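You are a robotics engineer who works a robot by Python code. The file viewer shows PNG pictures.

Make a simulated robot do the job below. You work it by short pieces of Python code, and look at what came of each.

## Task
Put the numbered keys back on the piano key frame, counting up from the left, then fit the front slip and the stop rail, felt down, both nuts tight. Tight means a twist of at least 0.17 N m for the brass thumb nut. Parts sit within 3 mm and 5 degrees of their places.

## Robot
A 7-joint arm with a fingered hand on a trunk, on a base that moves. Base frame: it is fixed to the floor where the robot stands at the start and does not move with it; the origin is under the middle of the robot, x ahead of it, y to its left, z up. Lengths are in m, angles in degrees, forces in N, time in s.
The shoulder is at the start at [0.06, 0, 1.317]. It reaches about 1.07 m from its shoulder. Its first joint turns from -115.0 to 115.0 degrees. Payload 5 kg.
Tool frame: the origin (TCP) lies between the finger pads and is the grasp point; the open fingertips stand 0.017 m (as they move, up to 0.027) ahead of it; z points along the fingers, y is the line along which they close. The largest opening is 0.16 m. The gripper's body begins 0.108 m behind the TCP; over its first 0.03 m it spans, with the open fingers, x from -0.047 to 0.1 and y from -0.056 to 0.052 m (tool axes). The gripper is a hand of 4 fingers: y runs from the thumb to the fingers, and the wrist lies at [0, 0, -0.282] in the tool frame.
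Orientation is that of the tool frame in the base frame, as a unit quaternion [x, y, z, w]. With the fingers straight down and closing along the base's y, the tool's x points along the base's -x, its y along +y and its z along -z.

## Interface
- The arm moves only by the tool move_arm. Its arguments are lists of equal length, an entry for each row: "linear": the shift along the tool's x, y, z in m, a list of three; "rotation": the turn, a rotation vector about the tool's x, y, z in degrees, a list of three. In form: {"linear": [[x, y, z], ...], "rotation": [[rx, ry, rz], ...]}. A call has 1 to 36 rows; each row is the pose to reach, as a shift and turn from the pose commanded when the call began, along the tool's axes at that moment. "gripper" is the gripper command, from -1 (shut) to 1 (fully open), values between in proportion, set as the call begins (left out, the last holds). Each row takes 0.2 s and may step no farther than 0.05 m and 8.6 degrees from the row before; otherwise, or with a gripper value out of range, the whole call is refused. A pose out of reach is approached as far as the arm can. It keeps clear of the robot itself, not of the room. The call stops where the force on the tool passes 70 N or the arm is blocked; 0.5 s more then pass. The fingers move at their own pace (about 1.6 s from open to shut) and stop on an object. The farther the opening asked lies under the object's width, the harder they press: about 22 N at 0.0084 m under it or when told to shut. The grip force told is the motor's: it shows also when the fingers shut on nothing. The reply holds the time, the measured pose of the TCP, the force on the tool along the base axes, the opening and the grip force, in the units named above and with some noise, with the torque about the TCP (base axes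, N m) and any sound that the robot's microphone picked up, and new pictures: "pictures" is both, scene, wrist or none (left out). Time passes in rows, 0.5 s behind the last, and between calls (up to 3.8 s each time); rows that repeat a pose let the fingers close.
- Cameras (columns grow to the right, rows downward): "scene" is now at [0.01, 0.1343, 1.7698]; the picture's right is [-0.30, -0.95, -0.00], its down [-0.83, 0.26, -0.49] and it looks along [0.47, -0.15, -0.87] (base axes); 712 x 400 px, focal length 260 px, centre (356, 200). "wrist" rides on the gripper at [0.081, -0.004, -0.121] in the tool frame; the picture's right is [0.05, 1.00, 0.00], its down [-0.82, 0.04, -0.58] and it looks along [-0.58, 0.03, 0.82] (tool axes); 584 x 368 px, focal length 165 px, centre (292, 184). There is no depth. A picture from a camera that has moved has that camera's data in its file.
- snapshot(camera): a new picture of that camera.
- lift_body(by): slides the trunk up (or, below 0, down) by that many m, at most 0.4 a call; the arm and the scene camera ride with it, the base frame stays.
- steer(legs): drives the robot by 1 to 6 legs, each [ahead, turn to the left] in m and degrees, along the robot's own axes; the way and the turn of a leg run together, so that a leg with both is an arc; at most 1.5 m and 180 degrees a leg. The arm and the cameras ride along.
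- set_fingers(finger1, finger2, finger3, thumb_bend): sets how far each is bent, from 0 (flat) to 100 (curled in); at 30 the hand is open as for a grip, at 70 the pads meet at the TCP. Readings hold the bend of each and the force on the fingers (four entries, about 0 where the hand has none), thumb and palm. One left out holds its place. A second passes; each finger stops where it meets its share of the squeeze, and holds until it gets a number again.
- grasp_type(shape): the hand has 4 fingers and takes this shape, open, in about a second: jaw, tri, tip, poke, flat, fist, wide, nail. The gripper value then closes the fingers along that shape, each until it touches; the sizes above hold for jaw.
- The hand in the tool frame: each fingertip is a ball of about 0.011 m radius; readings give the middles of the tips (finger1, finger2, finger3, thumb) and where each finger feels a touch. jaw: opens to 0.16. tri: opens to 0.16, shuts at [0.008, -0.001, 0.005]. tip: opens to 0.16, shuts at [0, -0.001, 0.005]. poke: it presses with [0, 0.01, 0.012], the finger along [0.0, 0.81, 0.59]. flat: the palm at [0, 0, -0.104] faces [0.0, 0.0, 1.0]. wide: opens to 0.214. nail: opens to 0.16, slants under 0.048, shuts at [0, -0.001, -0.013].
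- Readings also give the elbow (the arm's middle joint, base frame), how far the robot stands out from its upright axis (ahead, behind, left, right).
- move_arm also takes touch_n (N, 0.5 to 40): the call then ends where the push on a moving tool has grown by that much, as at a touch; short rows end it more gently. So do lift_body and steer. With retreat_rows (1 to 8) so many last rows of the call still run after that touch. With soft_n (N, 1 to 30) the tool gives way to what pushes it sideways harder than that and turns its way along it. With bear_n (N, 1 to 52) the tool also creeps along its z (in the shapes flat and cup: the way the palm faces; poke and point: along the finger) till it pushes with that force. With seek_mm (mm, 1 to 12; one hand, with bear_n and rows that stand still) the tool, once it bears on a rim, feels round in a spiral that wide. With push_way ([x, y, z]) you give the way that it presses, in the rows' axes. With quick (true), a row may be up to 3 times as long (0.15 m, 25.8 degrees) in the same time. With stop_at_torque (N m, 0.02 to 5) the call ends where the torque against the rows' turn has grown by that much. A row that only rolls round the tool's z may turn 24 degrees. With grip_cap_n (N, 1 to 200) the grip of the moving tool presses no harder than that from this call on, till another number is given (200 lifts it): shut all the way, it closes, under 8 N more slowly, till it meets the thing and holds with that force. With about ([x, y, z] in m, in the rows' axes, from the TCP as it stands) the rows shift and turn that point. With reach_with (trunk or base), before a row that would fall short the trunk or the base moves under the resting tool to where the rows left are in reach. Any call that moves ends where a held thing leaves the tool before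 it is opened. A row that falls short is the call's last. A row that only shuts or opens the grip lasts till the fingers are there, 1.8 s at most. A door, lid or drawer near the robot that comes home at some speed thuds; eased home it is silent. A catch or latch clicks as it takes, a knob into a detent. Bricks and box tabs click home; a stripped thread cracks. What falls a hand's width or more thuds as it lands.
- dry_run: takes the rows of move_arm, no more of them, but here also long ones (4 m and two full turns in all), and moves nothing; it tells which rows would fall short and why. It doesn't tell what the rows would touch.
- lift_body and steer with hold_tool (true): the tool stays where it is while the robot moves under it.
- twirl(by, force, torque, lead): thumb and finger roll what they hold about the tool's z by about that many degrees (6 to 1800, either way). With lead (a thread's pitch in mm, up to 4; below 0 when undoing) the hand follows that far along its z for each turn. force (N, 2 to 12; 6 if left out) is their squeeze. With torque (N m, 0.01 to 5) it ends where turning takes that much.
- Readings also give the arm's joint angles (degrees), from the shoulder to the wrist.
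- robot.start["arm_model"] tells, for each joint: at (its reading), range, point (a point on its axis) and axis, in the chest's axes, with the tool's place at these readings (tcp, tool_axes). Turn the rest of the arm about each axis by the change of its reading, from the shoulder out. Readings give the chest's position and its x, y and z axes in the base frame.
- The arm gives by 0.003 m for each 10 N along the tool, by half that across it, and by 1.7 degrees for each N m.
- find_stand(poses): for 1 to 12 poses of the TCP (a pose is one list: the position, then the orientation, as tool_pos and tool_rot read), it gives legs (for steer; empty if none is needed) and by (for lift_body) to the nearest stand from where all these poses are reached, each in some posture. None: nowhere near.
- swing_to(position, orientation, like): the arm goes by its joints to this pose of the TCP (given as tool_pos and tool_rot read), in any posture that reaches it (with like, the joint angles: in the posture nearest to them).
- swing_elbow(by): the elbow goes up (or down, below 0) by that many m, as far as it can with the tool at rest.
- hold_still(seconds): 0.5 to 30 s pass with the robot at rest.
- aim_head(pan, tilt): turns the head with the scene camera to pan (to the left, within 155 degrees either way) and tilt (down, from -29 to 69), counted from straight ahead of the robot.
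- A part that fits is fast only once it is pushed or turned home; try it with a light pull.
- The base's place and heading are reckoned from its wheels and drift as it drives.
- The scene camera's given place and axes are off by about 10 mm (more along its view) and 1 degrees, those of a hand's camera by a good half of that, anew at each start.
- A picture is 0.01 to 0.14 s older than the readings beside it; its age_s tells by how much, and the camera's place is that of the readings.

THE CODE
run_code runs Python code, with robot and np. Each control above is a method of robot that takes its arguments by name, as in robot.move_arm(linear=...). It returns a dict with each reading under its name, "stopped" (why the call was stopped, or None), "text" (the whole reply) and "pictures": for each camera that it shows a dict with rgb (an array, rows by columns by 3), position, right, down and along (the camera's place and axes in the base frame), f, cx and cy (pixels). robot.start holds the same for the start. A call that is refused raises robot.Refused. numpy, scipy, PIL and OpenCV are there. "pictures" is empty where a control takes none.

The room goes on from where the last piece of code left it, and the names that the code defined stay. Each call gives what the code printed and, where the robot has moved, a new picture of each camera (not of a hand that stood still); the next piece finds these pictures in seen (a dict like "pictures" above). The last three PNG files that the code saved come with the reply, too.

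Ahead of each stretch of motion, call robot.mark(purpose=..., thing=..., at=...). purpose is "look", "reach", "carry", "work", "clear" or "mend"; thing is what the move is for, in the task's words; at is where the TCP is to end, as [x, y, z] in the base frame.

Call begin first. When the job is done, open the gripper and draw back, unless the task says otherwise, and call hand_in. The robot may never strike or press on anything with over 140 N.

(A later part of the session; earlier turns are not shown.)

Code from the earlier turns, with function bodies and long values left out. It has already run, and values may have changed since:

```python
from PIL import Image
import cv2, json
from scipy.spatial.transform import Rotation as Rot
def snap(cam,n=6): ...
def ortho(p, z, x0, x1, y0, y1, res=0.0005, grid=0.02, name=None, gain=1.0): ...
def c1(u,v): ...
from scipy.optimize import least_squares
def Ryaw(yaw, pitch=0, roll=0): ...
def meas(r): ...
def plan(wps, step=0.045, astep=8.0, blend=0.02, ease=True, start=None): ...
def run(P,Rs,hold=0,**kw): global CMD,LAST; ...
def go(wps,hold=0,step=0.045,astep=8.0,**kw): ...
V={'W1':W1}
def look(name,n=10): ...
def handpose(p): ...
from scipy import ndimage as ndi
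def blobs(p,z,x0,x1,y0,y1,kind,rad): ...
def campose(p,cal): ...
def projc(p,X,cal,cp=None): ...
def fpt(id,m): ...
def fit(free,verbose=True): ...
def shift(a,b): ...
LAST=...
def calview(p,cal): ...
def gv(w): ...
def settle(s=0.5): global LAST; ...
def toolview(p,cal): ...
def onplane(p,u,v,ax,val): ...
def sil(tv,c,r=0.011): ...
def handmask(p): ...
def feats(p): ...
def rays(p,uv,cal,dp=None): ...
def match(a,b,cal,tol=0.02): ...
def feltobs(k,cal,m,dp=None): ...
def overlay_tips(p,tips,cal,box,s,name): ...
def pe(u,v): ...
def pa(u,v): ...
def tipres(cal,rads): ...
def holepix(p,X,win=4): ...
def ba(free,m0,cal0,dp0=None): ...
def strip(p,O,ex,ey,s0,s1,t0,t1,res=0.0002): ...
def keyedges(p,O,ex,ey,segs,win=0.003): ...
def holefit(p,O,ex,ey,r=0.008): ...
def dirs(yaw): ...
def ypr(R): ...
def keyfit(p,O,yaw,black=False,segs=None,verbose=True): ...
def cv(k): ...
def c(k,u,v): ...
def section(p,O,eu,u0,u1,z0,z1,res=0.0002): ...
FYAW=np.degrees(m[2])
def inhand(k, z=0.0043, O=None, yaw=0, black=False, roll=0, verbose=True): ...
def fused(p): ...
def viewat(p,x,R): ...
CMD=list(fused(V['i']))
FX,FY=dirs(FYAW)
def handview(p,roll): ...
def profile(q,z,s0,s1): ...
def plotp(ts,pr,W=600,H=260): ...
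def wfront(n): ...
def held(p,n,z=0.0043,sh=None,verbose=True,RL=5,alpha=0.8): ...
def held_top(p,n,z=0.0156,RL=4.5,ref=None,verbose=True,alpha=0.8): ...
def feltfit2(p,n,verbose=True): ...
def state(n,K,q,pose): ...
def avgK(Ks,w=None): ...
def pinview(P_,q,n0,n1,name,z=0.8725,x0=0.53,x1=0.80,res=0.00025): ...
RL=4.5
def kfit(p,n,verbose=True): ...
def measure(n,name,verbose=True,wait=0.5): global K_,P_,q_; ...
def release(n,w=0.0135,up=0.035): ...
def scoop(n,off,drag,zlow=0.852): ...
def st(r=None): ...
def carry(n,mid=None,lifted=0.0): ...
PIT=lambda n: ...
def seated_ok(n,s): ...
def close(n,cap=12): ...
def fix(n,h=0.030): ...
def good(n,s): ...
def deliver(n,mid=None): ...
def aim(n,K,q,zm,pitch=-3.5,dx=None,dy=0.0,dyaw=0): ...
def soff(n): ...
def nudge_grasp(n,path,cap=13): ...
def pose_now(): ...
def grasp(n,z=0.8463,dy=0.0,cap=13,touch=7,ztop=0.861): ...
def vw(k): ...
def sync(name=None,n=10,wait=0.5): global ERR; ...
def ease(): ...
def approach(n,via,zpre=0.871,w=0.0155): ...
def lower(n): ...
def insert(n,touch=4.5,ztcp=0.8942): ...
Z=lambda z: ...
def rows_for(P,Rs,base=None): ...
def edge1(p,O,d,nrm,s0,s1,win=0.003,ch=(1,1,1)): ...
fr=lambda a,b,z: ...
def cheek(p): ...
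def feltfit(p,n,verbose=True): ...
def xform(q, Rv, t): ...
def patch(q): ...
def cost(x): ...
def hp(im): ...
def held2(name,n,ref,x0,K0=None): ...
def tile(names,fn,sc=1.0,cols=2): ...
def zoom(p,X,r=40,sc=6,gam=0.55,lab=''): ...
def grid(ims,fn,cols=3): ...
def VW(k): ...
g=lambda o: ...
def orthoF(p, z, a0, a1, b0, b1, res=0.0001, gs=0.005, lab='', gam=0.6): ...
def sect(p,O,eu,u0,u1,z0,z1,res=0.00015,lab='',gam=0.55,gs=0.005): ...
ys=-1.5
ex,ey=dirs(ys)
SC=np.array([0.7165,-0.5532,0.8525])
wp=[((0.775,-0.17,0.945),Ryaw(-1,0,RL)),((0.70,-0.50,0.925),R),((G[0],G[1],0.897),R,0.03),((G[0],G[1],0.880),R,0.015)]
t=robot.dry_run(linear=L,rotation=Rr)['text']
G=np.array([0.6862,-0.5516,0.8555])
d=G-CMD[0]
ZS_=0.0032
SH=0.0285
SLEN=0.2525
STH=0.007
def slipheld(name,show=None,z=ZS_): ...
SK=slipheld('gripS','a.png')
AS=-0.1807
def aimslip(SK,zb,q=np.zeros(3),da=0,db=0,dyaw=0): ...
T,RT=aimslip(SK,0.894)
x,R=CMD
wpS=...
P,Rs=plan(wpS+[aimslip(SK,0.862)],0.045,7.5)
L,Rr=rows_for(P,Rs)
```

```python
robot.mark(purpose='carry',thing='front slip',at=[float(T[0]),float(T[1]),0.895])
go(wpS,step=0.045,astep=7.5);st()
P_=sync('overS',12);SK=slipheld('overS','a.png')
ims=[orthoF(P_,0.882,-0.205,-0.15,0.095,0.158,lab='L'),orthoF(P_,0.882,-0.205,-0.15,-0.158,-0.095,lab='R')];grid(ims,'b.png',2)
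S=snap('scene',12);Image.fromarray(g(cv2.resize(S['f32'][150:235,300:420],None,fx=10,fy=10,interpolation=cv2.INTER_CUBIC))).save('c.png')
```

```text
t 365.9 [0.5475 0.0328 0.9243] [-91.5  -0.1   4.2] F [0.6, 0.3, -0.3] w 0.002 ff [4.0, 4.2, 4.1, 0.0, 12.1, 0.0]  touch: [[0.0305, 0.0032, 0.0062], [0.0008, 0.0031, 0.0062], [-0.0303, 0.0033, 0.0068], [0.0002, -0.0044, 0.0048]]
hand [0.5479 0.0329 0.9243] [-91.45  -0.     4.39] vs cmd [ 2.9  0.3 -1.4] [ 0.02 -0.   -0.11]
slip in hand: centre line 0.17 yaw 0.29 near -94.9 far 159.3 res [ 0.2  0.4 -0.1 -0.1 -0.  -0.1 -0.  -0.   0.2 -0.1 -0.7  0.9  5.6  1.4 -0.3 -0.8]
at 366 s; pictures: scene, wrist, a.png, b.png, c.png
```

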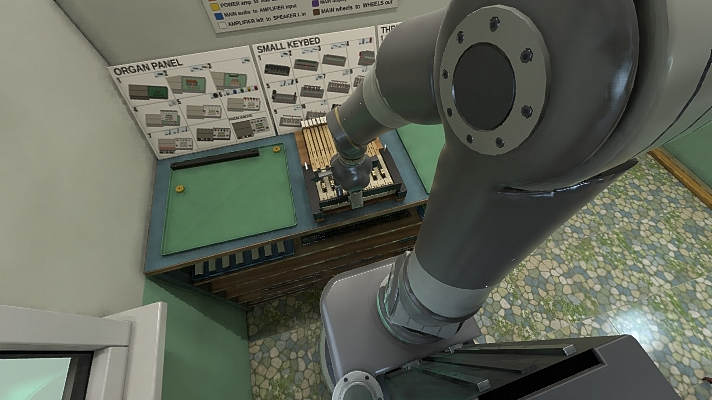

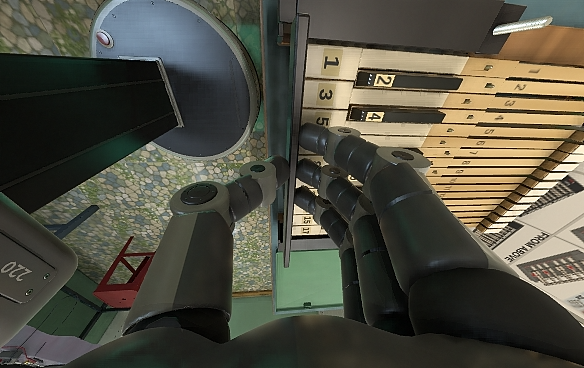

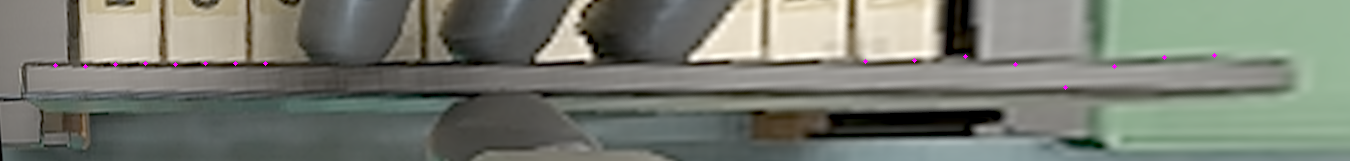

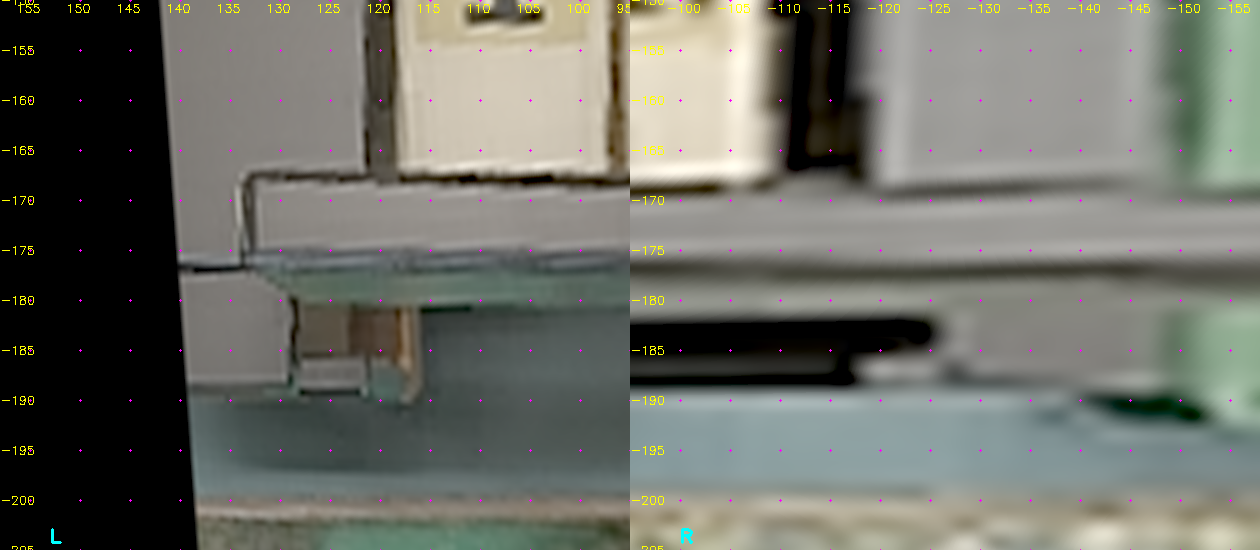

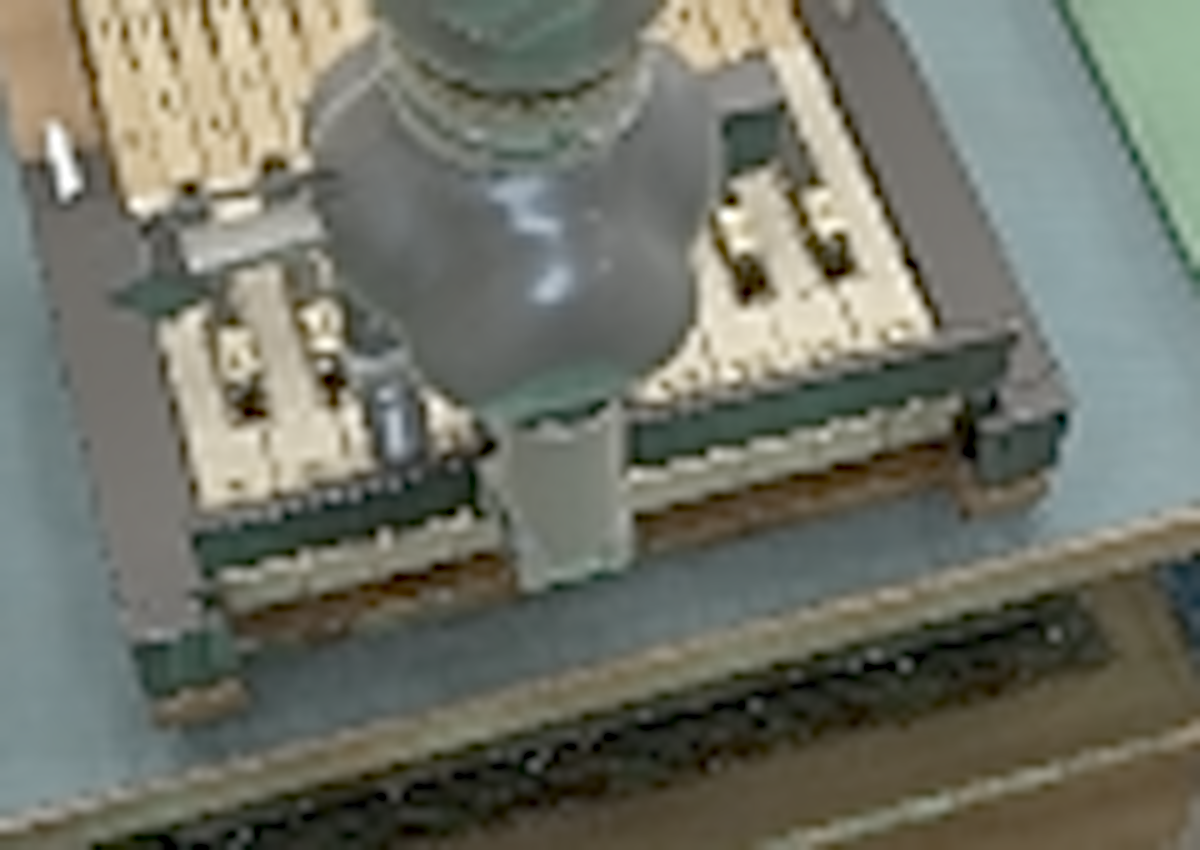

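```python
def ab(X): d=np.array(X)-fr(0,0,0);return np.array([d@FX,d@FY,X[2]])
print('cam',ab(P_['position']),'tcp',ab(CMD[0]))
zt=CMD[0][2]-ZS_;zb=zt-SH
ims=[orthoF(P_,zt,-0.195,-0.165,0.095,0.14,lab='top L',res=0.00007),orthoF(P_,zt,-0.195,-0.165,-0.14,-0.095,lab='top R',res=0.00007),orthoF(P_,zb,-0.195,-0.165,0.095,0.14,lab='bottom L',res=0.00007),orthoF(P_,zb,-0.195,-0.165,-0.14,-0.095,lab='bottom R',res=0.00007),orthoF(P_,0.882,-0.195,-0.165,0.095,0.14,lab='cheek L',res=0.00007),orthoF(P_,0.882,-0.195,-0.165,-0.14,-0.095,lab='cheek R',res=0.00007)];grid(ims,'b.png',2)
```

```text
cam [-0.1918  0.1029  1.0423] tcp [-0.1775  0.0305  0.9243]
at 366 s; pictures: b.png
```

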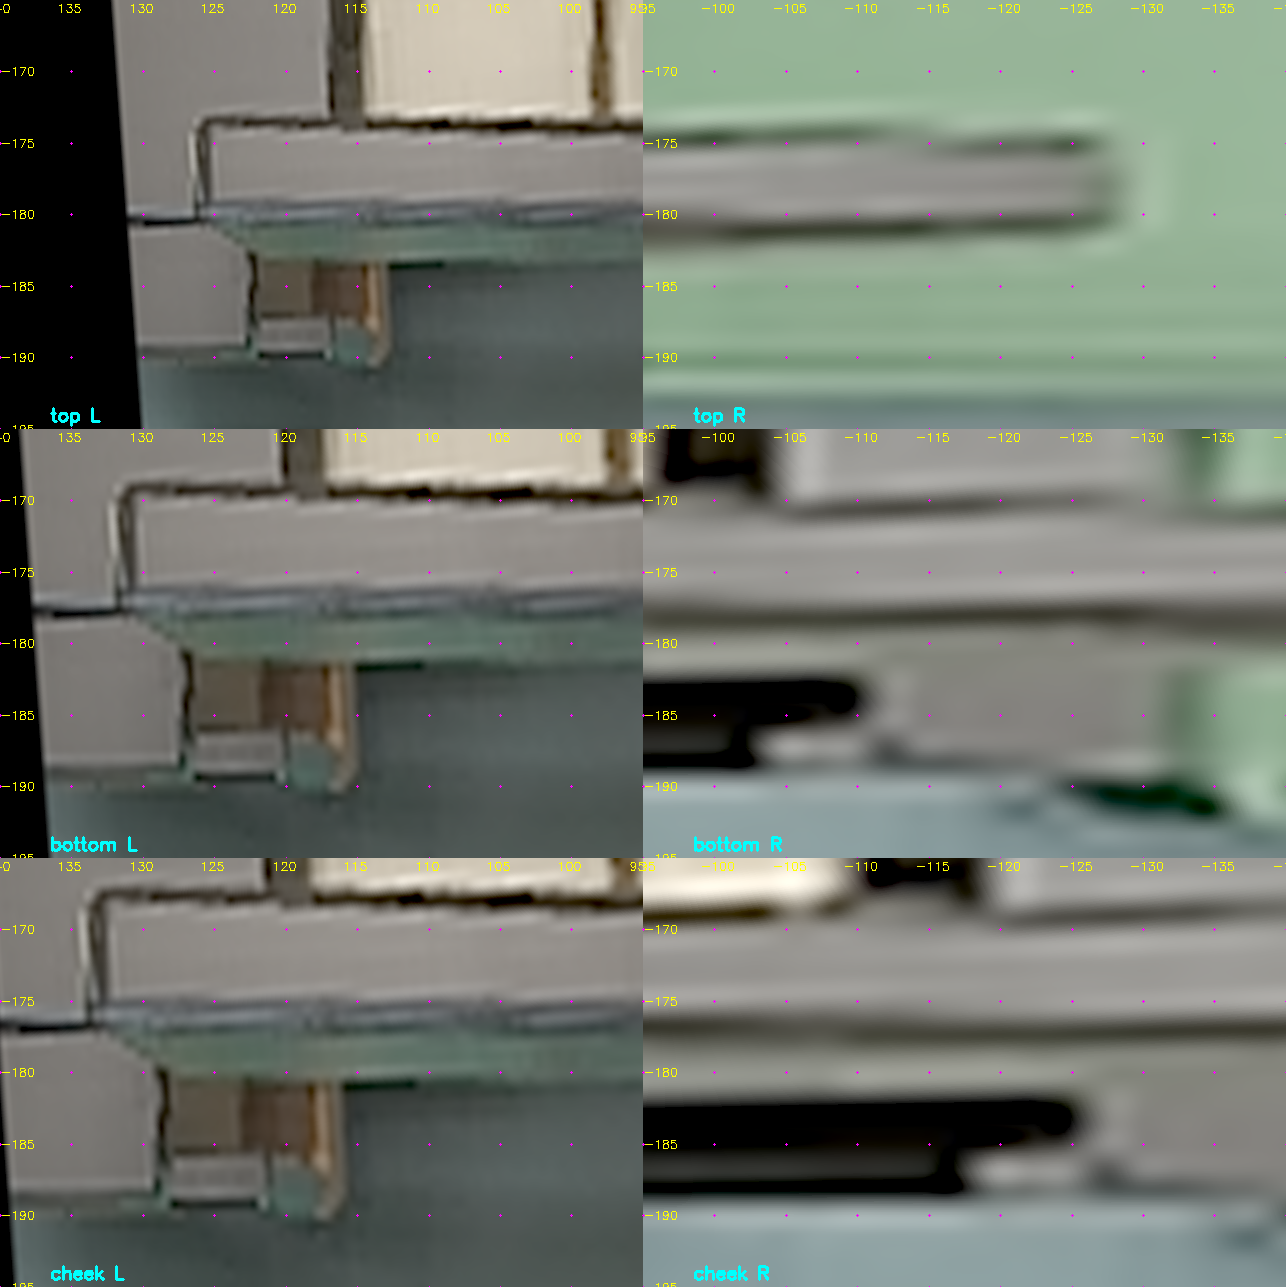

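```python
x,R=CMD;x=x.copy();ease()
T=x+FX*-0.0032+FY*0.0009;RT=Ryaw(ypr(R)[0]+0.25,0,RL)
go([(T+[0,0,-0.003],RT),(T+[0,0,-0.007],RT)],step=0.003);st()
def slipview(name):
    global P_
    P_=sync(name,12);print('tcp',ab(CMD[0]))
    zt=CMD[0][2]-ZS_;zb=zt-SH
    ims=[orthoF(P_,zt,-0.195,-0.165,0.095,0.14,lab='top L',res=0.00007),orthoF(P_,zt,-0.195,-0.165,-0.14,-0.095,lab='top R',res=0.00007),orthoF(P_,zb,-0.195,-0.165,0.095,0.14,lab='bottom L',res=0.00007),orthoF(P_,zb,-0.195,-0.165,-0.14,-0.095,lab='bottom R',res=0.00007),orthoF(P_,0.882,-0.195,-0.165,0.095,0.14,lab='cheek L',res=0.00007),orthoF(P_,0.882,-0.195,-0.165,-0.14,-0.095,lab='cheek R',res=0.00007)];grid(ims,'b.png',2)
slipview('nearS')
```

```text
t 367.4 [0.5435 0.0338 0.9177] [-91.5  -0.2   4.8] F [-0.2, -0.2, 0.8] w 0.002 ff [4.0, 4.2, 3.9, 0.0, 12.1, 0.1]  touch: [[0.0297, 0.0029, 0.0063], [0.0002, 0.0022, 0.006], [-0.0292, 0.0025, 0.0061], [-0.0002, -0.0035, 0.005]]
hand [0.5446 0.0341 0.9172] [-91.46  -0.13   4.79] vs cmd [-0.1  0.3 -0.1] [-0.26 -0.13  0.29]
tcp [-0.1808  0.0317  0.9172]
at 368 s; pictures: scene, wrist, b.png
```

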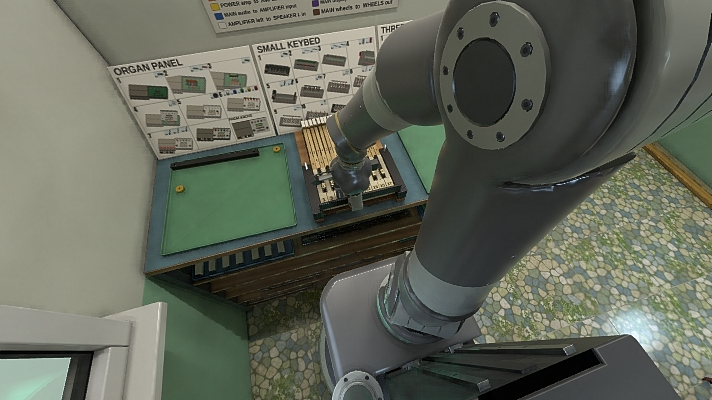

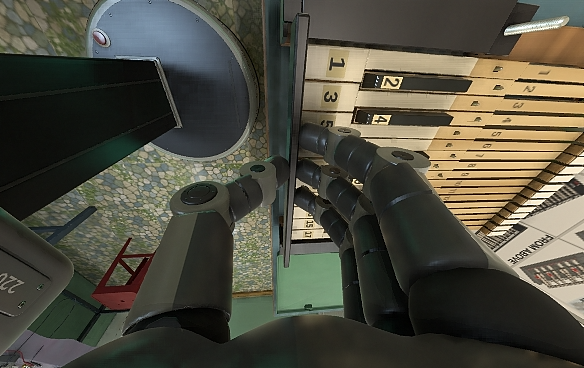

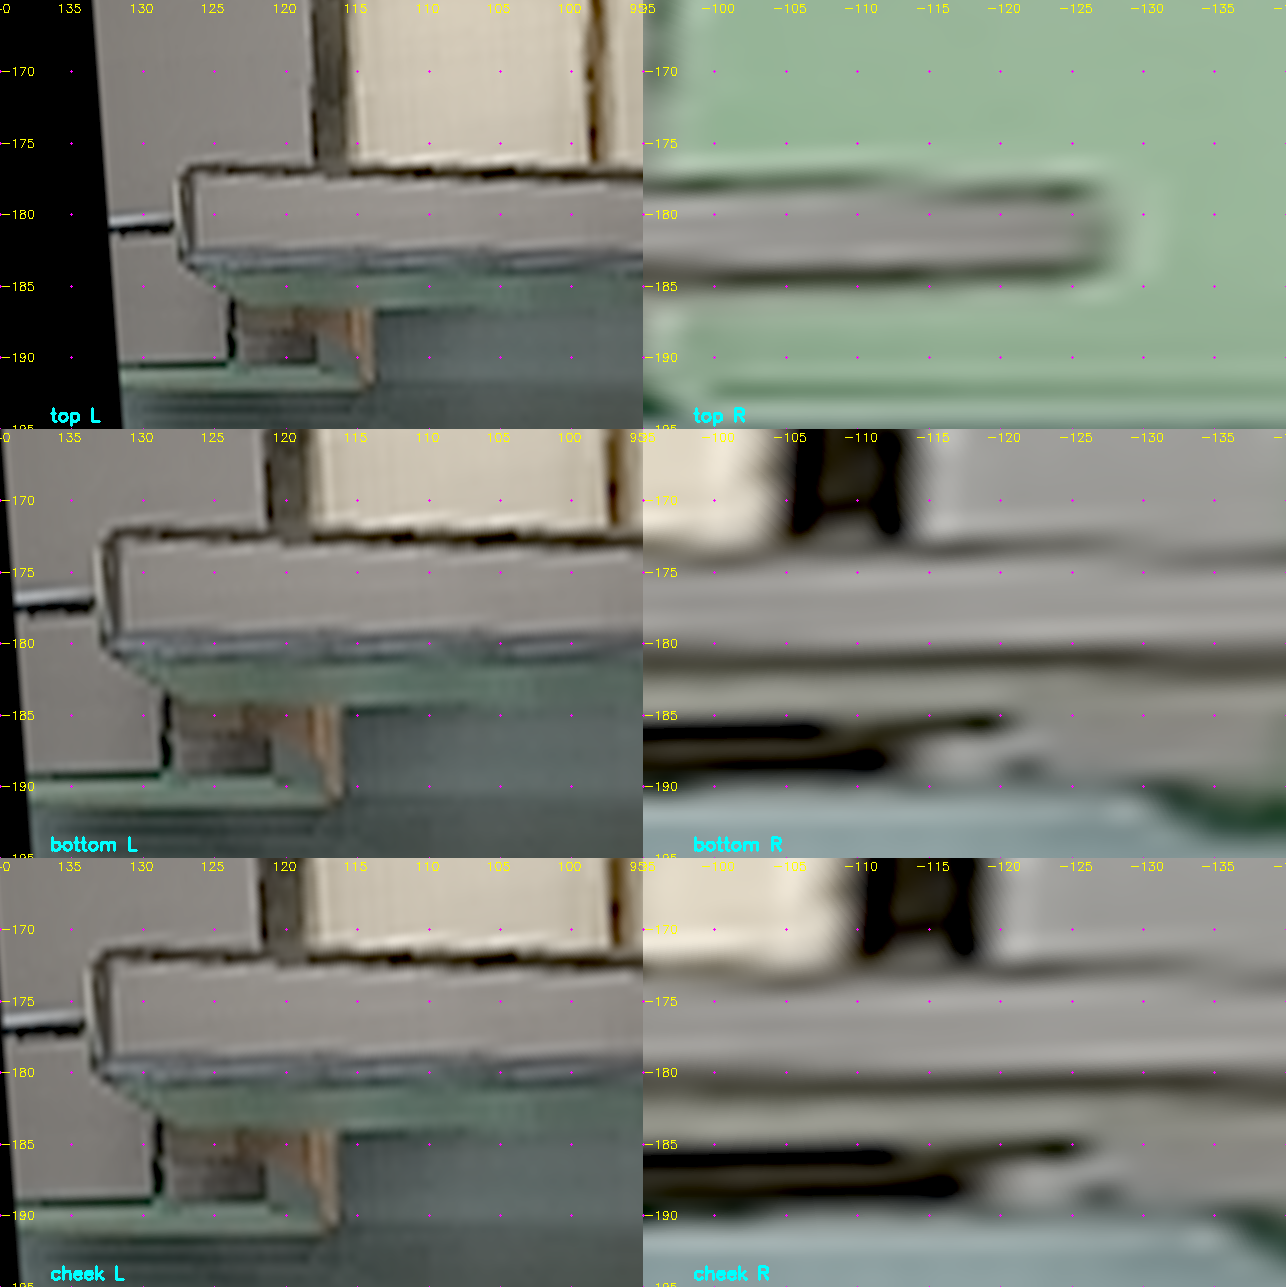

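```python
x,R=CMD;x=x.copy()
T=x+FX*-0.0007+FY*0.0001;RT=Ryaw(ypr(R)[0]+0.15,0,RL)
go([(T+[0,0,-0.001],RT),(T+[0,0,-0.006],RT,0.002),((T[0],T[1],0.8952),RT)],step=0.004,touch_n=4.5);st()
slipview('inS');print(slipheld('inS'));print([l for l in LAST['text'].split('\n') if l.startswith(('mean','wrist_t'))])
```

```text
t 369.6 [0.5425 0.0322 0.8957] [-91.4  -0.1   4.2] F [0.2, -0.1, 0.5] w 0.002 ff [3.7, 4.3, 4.8, 0.0, 12.5, 0.0]  touch: [[0.0302, 0.003, 0.0062], [-0.0003, 0.0024, 0.0059], [-0.0303, 0.0036, 0.0065], [0.0, -0.0043, 0.0047]]
hand [0.5437 0.0336 0.8949] [-91.41  -0.17   4.35] vs cmd [-0.2 -0.6 -0.3] [-0.1  -0.17 -0.15]
tcp [-0.1817  0.0313  0.8949]
slip in hand: centre line -0.87 yaw -1.11 near -96.2 far 161.3 res [ 0.6 -2.1 -2.6 -0.5  0.1 -0.1  2.   1.8  2.  -3.5  1.7  1.2 -6.8 -5.9  0.  -0. ]
(np.float64(-0.0008684166830926127), np.float64(-1.1125560249596558), np.float64(-0.09616679625210177), np.float64(0.16131654072757218))
['mean force: [0.02, -0.11, 0.23]', 'wrist_torque: [-0.11, -0.01, 0.0]']
at 370 s; pictures: scene, wrist, b.png
```

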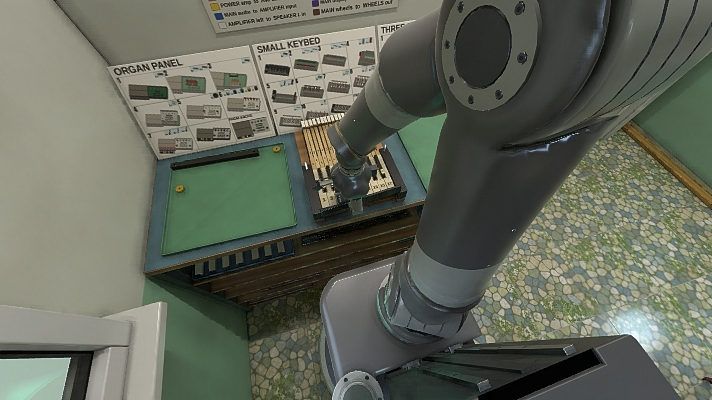

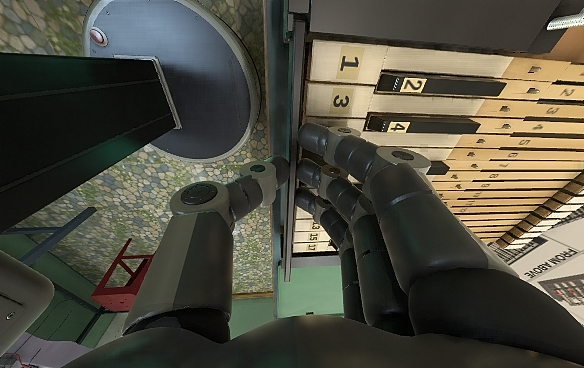

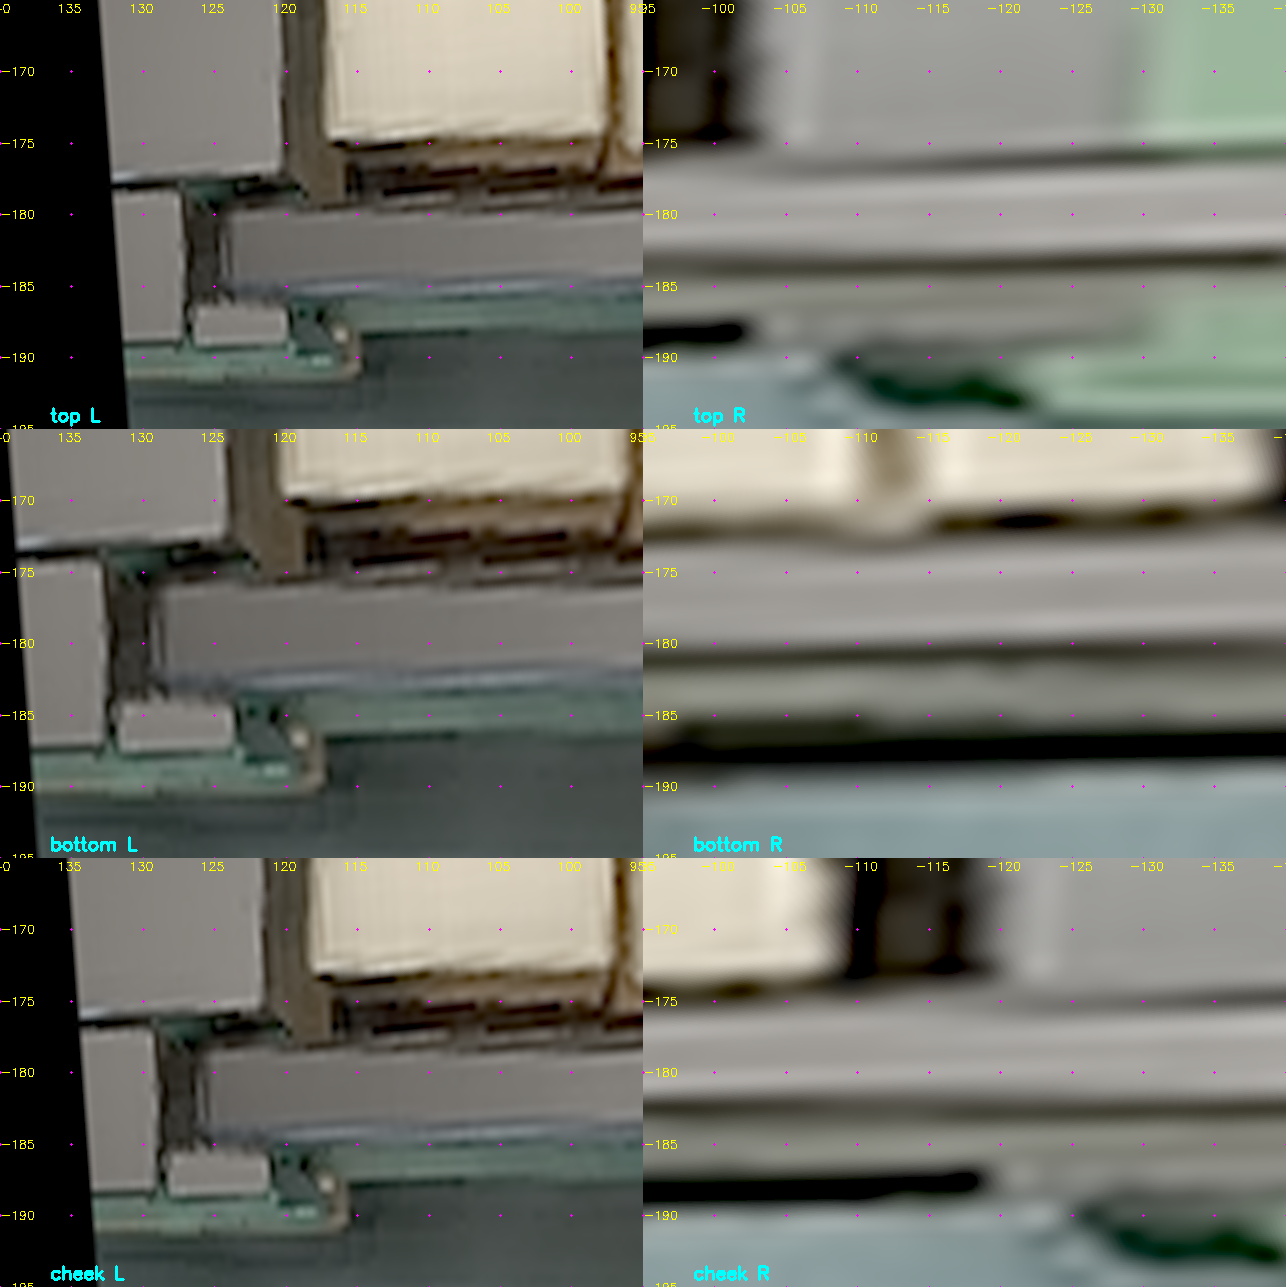

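```python
def slipq(name,th,piv=np.array([0,0,-0.0055])):
    q=handview(V[name],RL);Rd=Rot.from_euler('Y',-th,degrees=True);return xform(q,Rd,piv-Rd.apply(piv)),Rd,piv-Rd.apply(piv)
ex,ey=dirs(0);ims=[]
for nm,th in [('nearS',0),('inS',6.0),('inS',6.6),('inS',7.2)]:
    q,_,_=slipq(nm,th)
    en=edge1(q,[-0.0955,0,-ZS_],ey,ex,-0.002,0.002,win=0.003)-0.0955;ef=edge1(q,[0.157,0.001,-ZS_],ey,ex,-0.002,0.002,win=0.008,ch=(-1,2,-1))+0.157
    print(nm,th,round(en*1000,1),round(ef*1000,1))
    im=strip(q,np.array([0,0,-ZS_]),ex,ey,-0.10,0.17,-0.016,0.012)[2];ims.append(np.rot90(g(im)))
grid(ims,'a.png',1)
ims=[cv2.resize(g(V[k]['f32'][225:300,265:325]),None,fx=12,fy=12,interpolation=cv2.INTER_CUBIC) for k in['nearS','inS']];grid(ims,'b.png',2)
S=snap('scene',16);Image.fromarray(g(cv2.resize(S['f32'][165:235,300:420],None,fx=11,fy=11,interpolation=cv2.INTER_CUBIC))).save('c.png')
```

```text
nearS 0 -94.9 158.1
inS 6.0 -98.3 163.1
inS 6.6 -98.6 160.3
inS 7.2 -98.9 157.6
at 370 s; pictures: a.png, b.png, c.png
```

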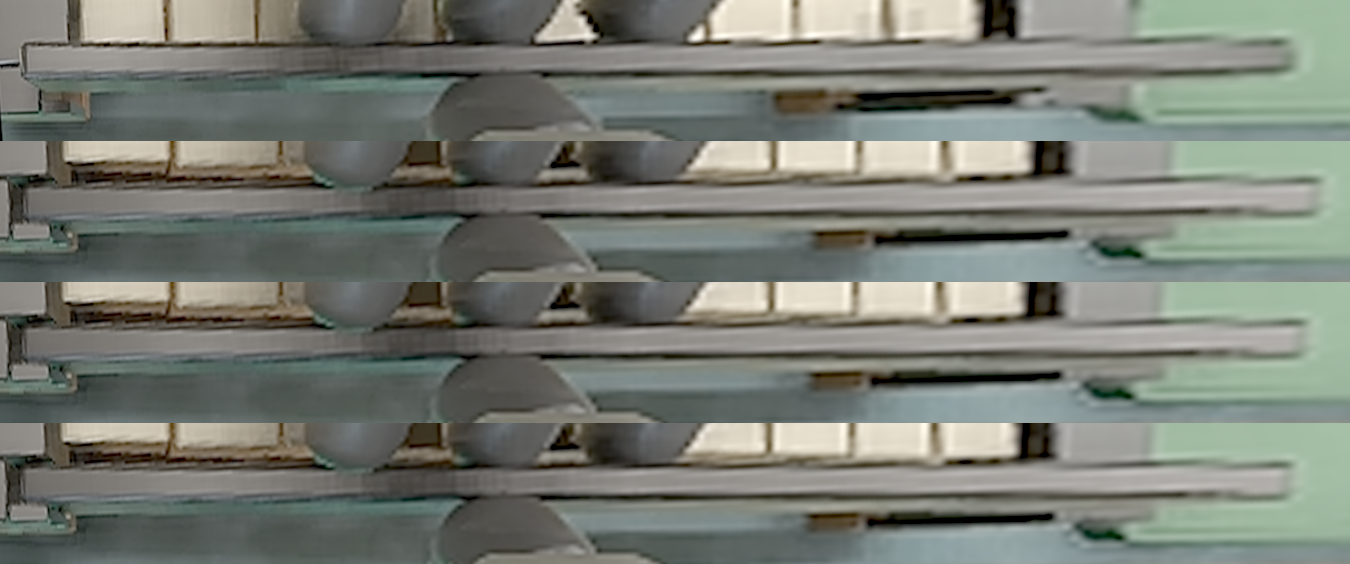

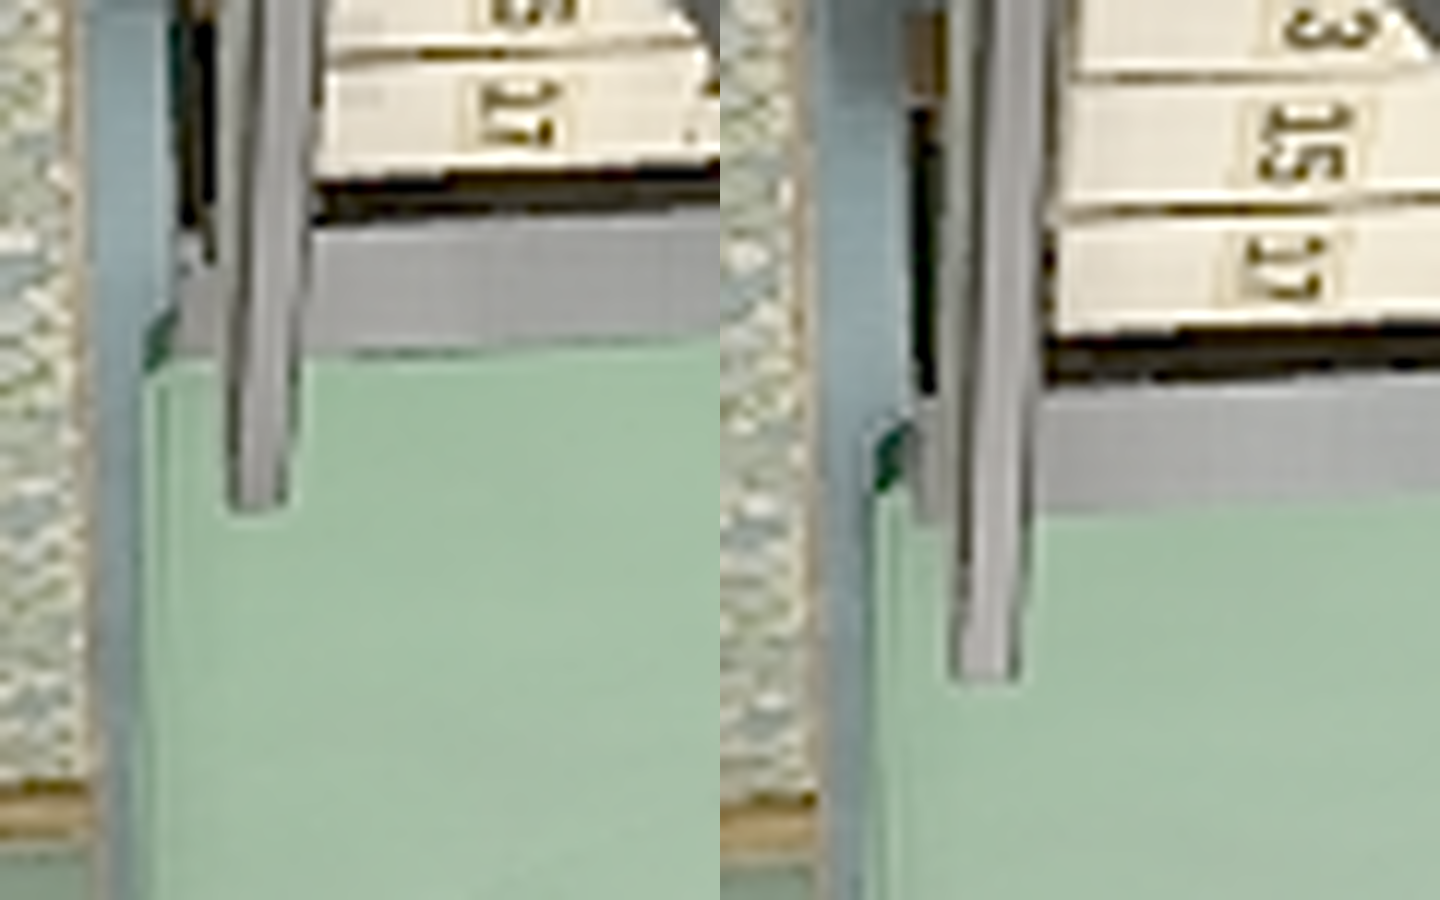

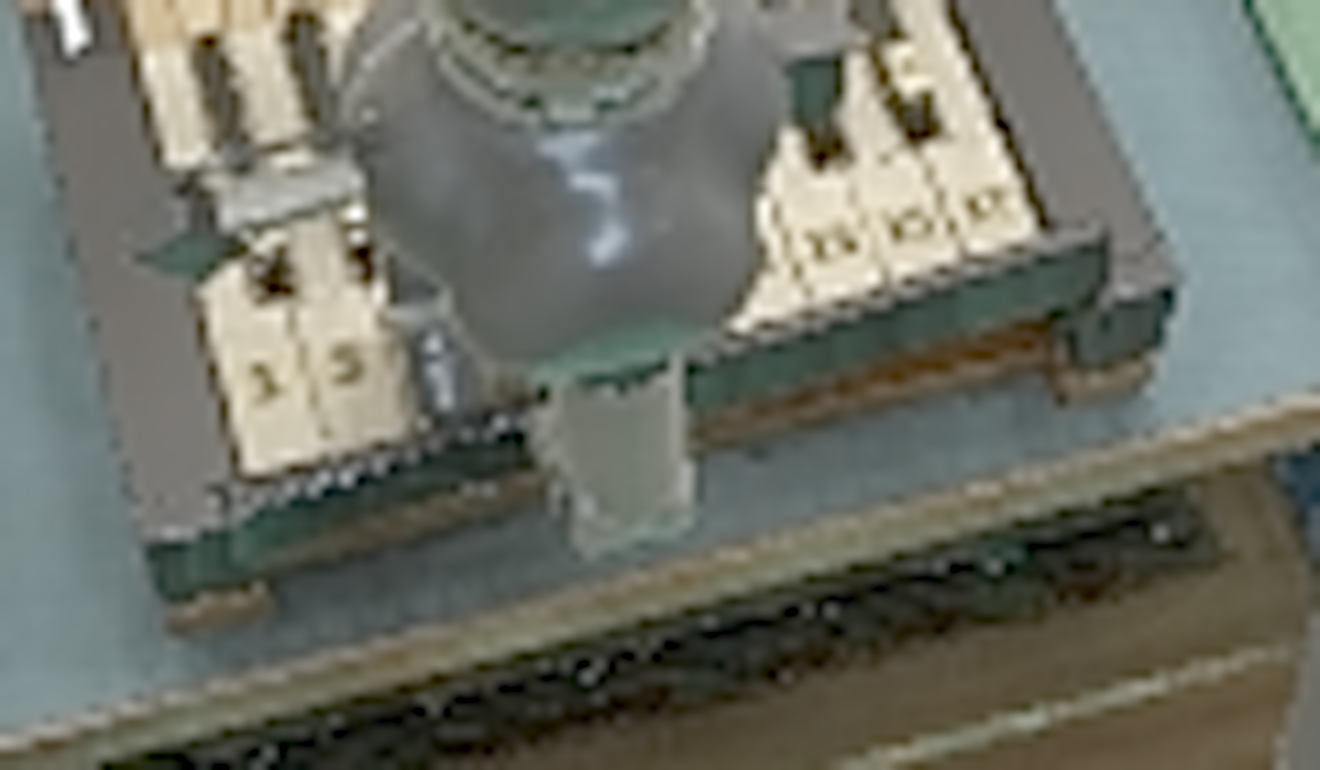

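```python
def about(pose,P,Rd,t): x,R=pose;return P+Rd.apply(x-P)+t,Rd*R
Pr=fr(-0.1829,-0.1285,0.882)
robot.mark(purpose='mend',thing='front slip',at=[0.545,0.035,0.908])
p0=(CMD[0].copy(),CMD[1])
def slipmove(p0,Pr,tilt,yaw,roll,da,db,dz):
    Rd=Rot.from_rotvec(np.array([0,0,1.])*yaw,degrees=True)*Rot.from_rotvec(FX*tilt,degrees=True)*Rot.from_rotvec(-FY*roll,degrees=True)
    return about(p0,Pr,Rd,FX*da+FY*db+[0,0,dz])
w1=slipmove(p0,Pr,1.0,0.05,0.1,0.0003,0.0005,0.002);w2=slipmove(p0,Pr,4.0,0.2,0.4,0.0013,0.0028,0.002)
print([(ab(w[0]),ypr(w[1])) for w in(p0,w1,w2)])
go([w1,w2],step=0.004,astep=1.0);st()
def slipview2(name,th):
    global P_
    P_=sync(name,14);print('tcp',ab(CMD[0]),'cam',ab(P_['position']))
    q,Rd,t=slipq(name,th);ex,ey=dirs(0)
    ef=edge1(q,[0.157,0.001,-ZS_],ey,ex,-0.002,0.002,win=0.008,ch=(-1,2,-1))+0.157;print('far end',ef)
    ims=[orthoF(P_,0.882,-0.195,-0.165,0.095,0.14,lab='cheek L',res=0.00007),orthoF(P_,0.882,-0.195,-0.165,-0.14,-0.095,lab='cheek R',res=0.00007)];grid(ims,'b.png',2)
    ims=[np.rot90(g(strip(qq,np.array([0,0,-ZS_]),ex,ey,-0.10,0.17,-0.016,0.012)[2])) for qq in(slipq('nearS',0)[0],q)];grid(ims,'a.png',1)
    print([l for l in LAST['text'].split('\n') if l.startswith(('mean','wrist_t'))])
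slipview2('fixS',7.1)
```

```text
[(array([-0.1817,  0.0313,  0.8949]), array([-91.4129,  -0.175 ,   4.3471])), (array([-0.1816,  0.0315,  0.8997]), array([-91.3632,   0.8257,   4.4397])), (array([-0.1811,  0.0328,  0.908 ]), array([-91.215 ,   3.8279,   4.7172]))]
t 371.4 [0.5439 0.035  0.9066] [-90.8   4.    4.8] F [-0.2, 0.7, 0.9] w 0.0018 ff [4.2, 4.1, 4.1, 0.1, 12.5, 0.0]  touch: [[0.0293, 0.003, 0.0056], [-0.0007, 0.003, 0.0068], [-0.0304, 0.0017, 0.0059], [0.0001, -0.004, 0.0051]]
hand [0.5439 0.0346 0.9066] [-90.87   4.01   4.67] vs cmd [-0.5 -0.6 -1.5] [ 0.35  0.18 -0.05]
tcp [-0.1815  0.0322  0.9066] cam [-0.1972  0.096   1.0292]
far end 0.15334545887251477
['mean force: [-0.44, 0.15, -0.13]', 'wrist_torque: [0.0, -0.02, 0.0]']
at 372 s; pictures: scene, wrist, b.png, a.png
```

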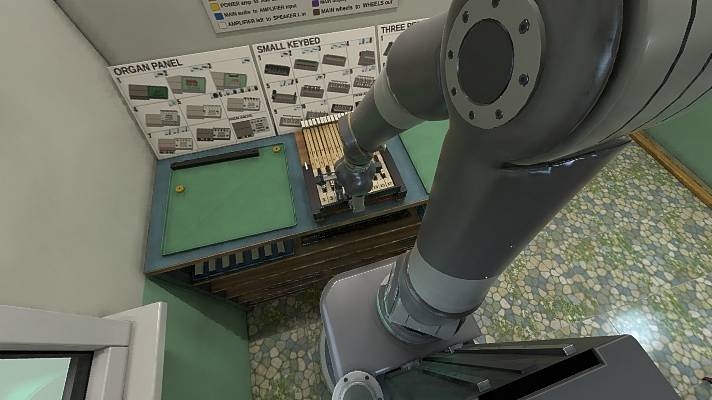

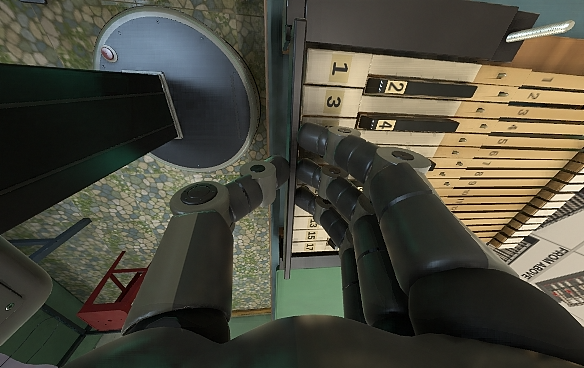

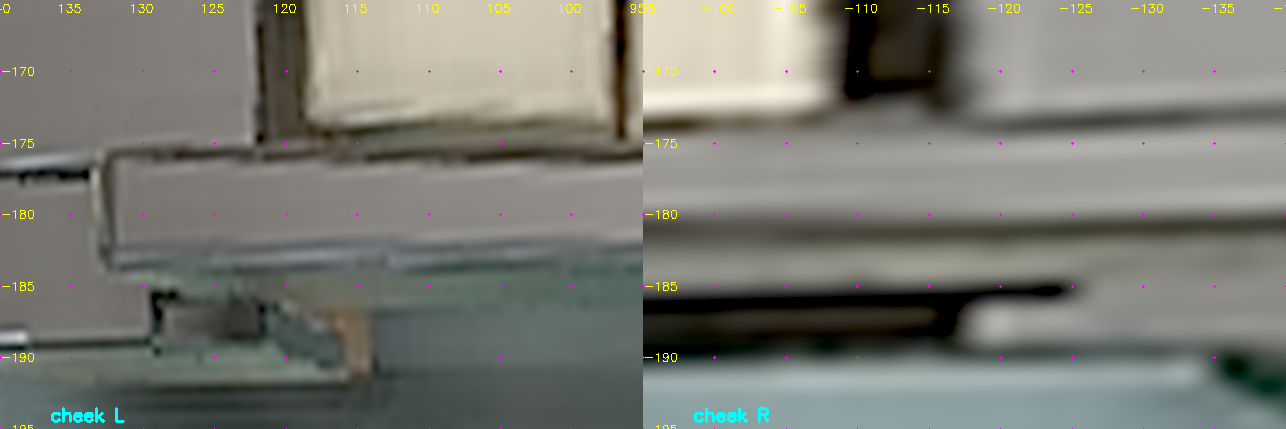

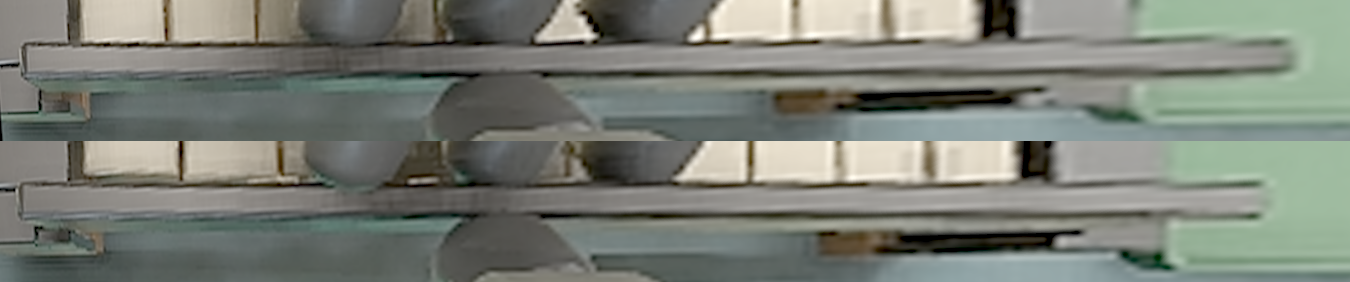

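```python
robot.mark(purpose='carry',thing='front slip',at=[0.544,0.034,0.898])
p0=(CMD[0].copy(),CMD[1]);Pc=fr(-0.1815,0.0322,0.882)
w1=slipmove(p0,Pc,0.6,0,0,0.0001,0,-0.003);w2=slipmove(p0,Pc,1.5,-0.1,0,0.0002,-0.0002,-0.0088)
go([w1,w2],step=0.003,astep=1.0,touch_n=4.5);st()
slipview2('inS2',6.0)
```

```text
t 373.0 [0.5444 0.0333 0.8984] [-90.8   5.4   4.5] F [0.0, -0.4, 0.3] w 0.0018 ff [4.3, 4.0, 3.9, 0.0, 12.5, 0.1]  touch: [[0.0305, 0.0029, 0.0062], [0.0002, 0.0036, 0.0056], [-0.0296, 0.003, 0.0058], [0.0002, -0.0033, 0.0052]]
hand [0.5447 0.0333 0.8983] [-90.95   5.36   4.5 ] vs cmd [ 0.6 -0.4  0.5] [ 0.02 -0.15 -0.17]
tcp [-0.1807  0.0309  0.8983] cam [-0.1959  0.0919  1.0225]
far end 0.1581528671518141
['mean force: [0.17, 0.08, 0.23]', 'wrist_torque: [0.0, 0.01, -0.07]']
at 374 s; pictures: scene, wrist, b.png, a.png
```

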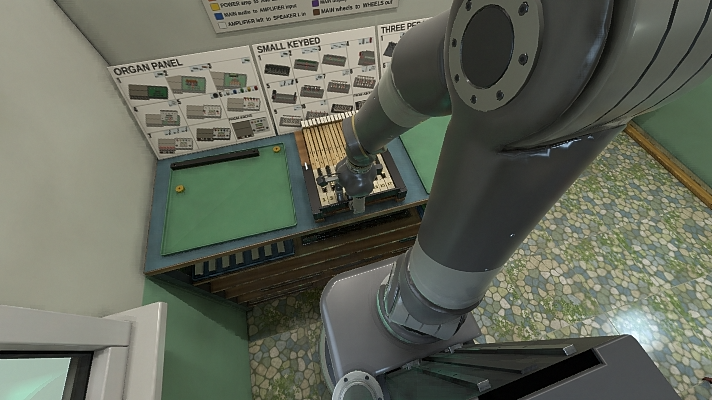

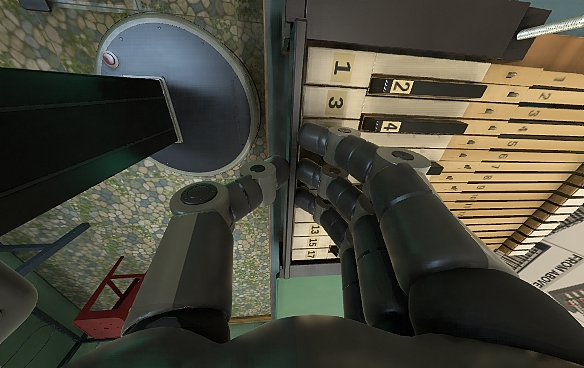

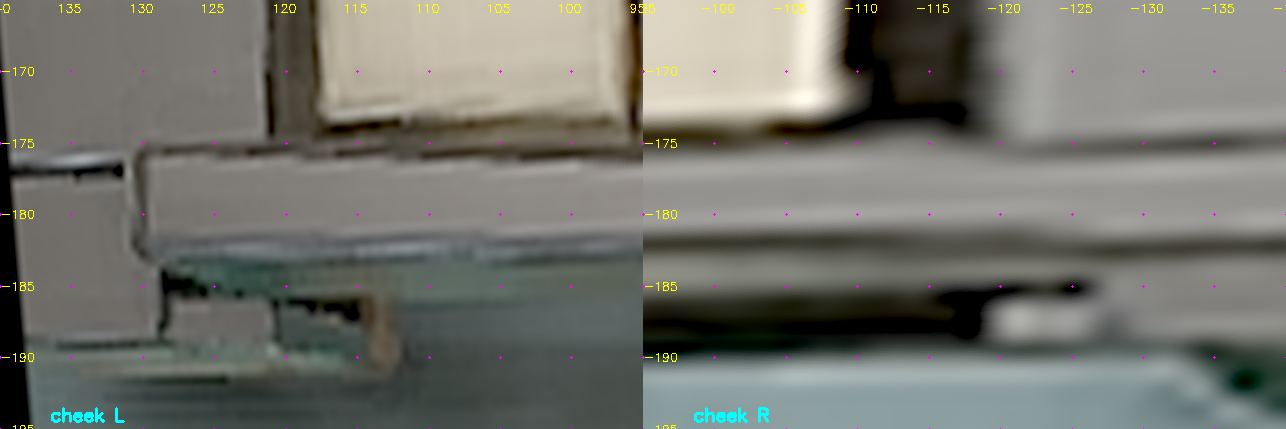

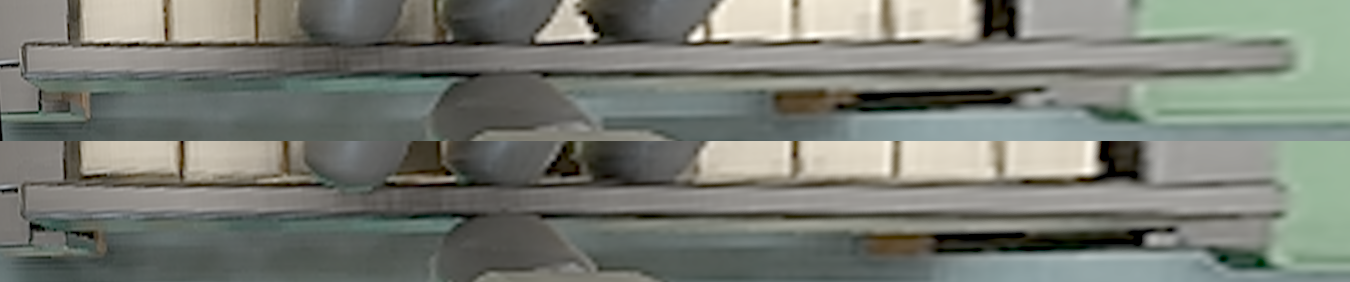

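```python
x,R=CMD
robot.mark(purpose='clear',thing='front slip',at=[float(x[0]),float(x[1]),float(x[2])])
go([(x,R)],gripper=gv(0.0135));st();print(LAST['text'])
P_=sync('relS',14,wait=0)
ims=[orthoF(P_,0.8695,-0.195,-0.16,0.095,0.14,lab='L 869.5',res=0.00007),orthoF(P_,0.8695,-0.195,-0.16,-0.14,-0.095,lab='R',res=0.00007)];grid(ims,'b.png',2)
S=snap('scene',16);Image.fromarray(g(cv2.resize(S['f32'][165:235,300:420],None,fx=11,fy=11,interpolation=cv2.INTER_CUBIC))).save('c.png')
```

```text
t 374.7 [0.5446 0.0332 0.8986] [-90.9   5.3   4.6] F [0.0, -0.9, -0.4] w 0.0108 ff [0.1, 0.0, 0.0, 0.0, 0.1, 0.1]  mean force: [-0.01, -0.03, -0.16]
time_s: 374.7
tool_pos: [0.5446, 0.0332, 0.8986]
tool_rot: [0.713, 0.699, 0.061, -0.004]
contact_force: [0.0, -0.9, -0.4]
mean force: [-0.01, -0.03, -0.16]
wrist_torque: [0.0, 0.0, 0.01]
grip_width: 0.0108
gripper_force: 0.2
shape: jaw
bend: [67.0, 67.0, 67.0, 67.0]
finger forces: [0.1, 0.0, 0.0, 0.0, 0.1, 0.1]
fingertips: [[0.03, 0.0162, 0.0075], [-0.0005, 0.0167, 0.0061], [-0.0309, 0.0176, 0.0068], [0.0, -0.0199, 0.0046]]
joint angles: [35.4, 3.5, 37.5, 144.4, -2.0, 32.7, -10.7]
elbow: [0.2752, -0.0128, 1.4863]
joints allow a turn about the tool's z of: [180.0, -210.0]
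trunk travel left (down, up): [-0.71, 0.28]
robot x, y, heading: [0.1583, 0.0002, -0.2]
stands out: [0.452, 0.302, 0.345, 0.345]
chest position: [0.1589, 0.0003, 1.1025]
chest axes: [[1.0, -0.001, 0.0], [0.001, 1.0, -0.0001], [0.0, 0.0001, 1.0]]
head pan, tilt: [-17.5, 60.6]
hand [0.5447 0.0333 0.8984] [-90.96   5.32   4.53] vs cmd [ 0.  -0.   0.1] [-0.01 -0.04  0.03]
at 375 s; pictures: scene, wrist, b.png, c.png
```

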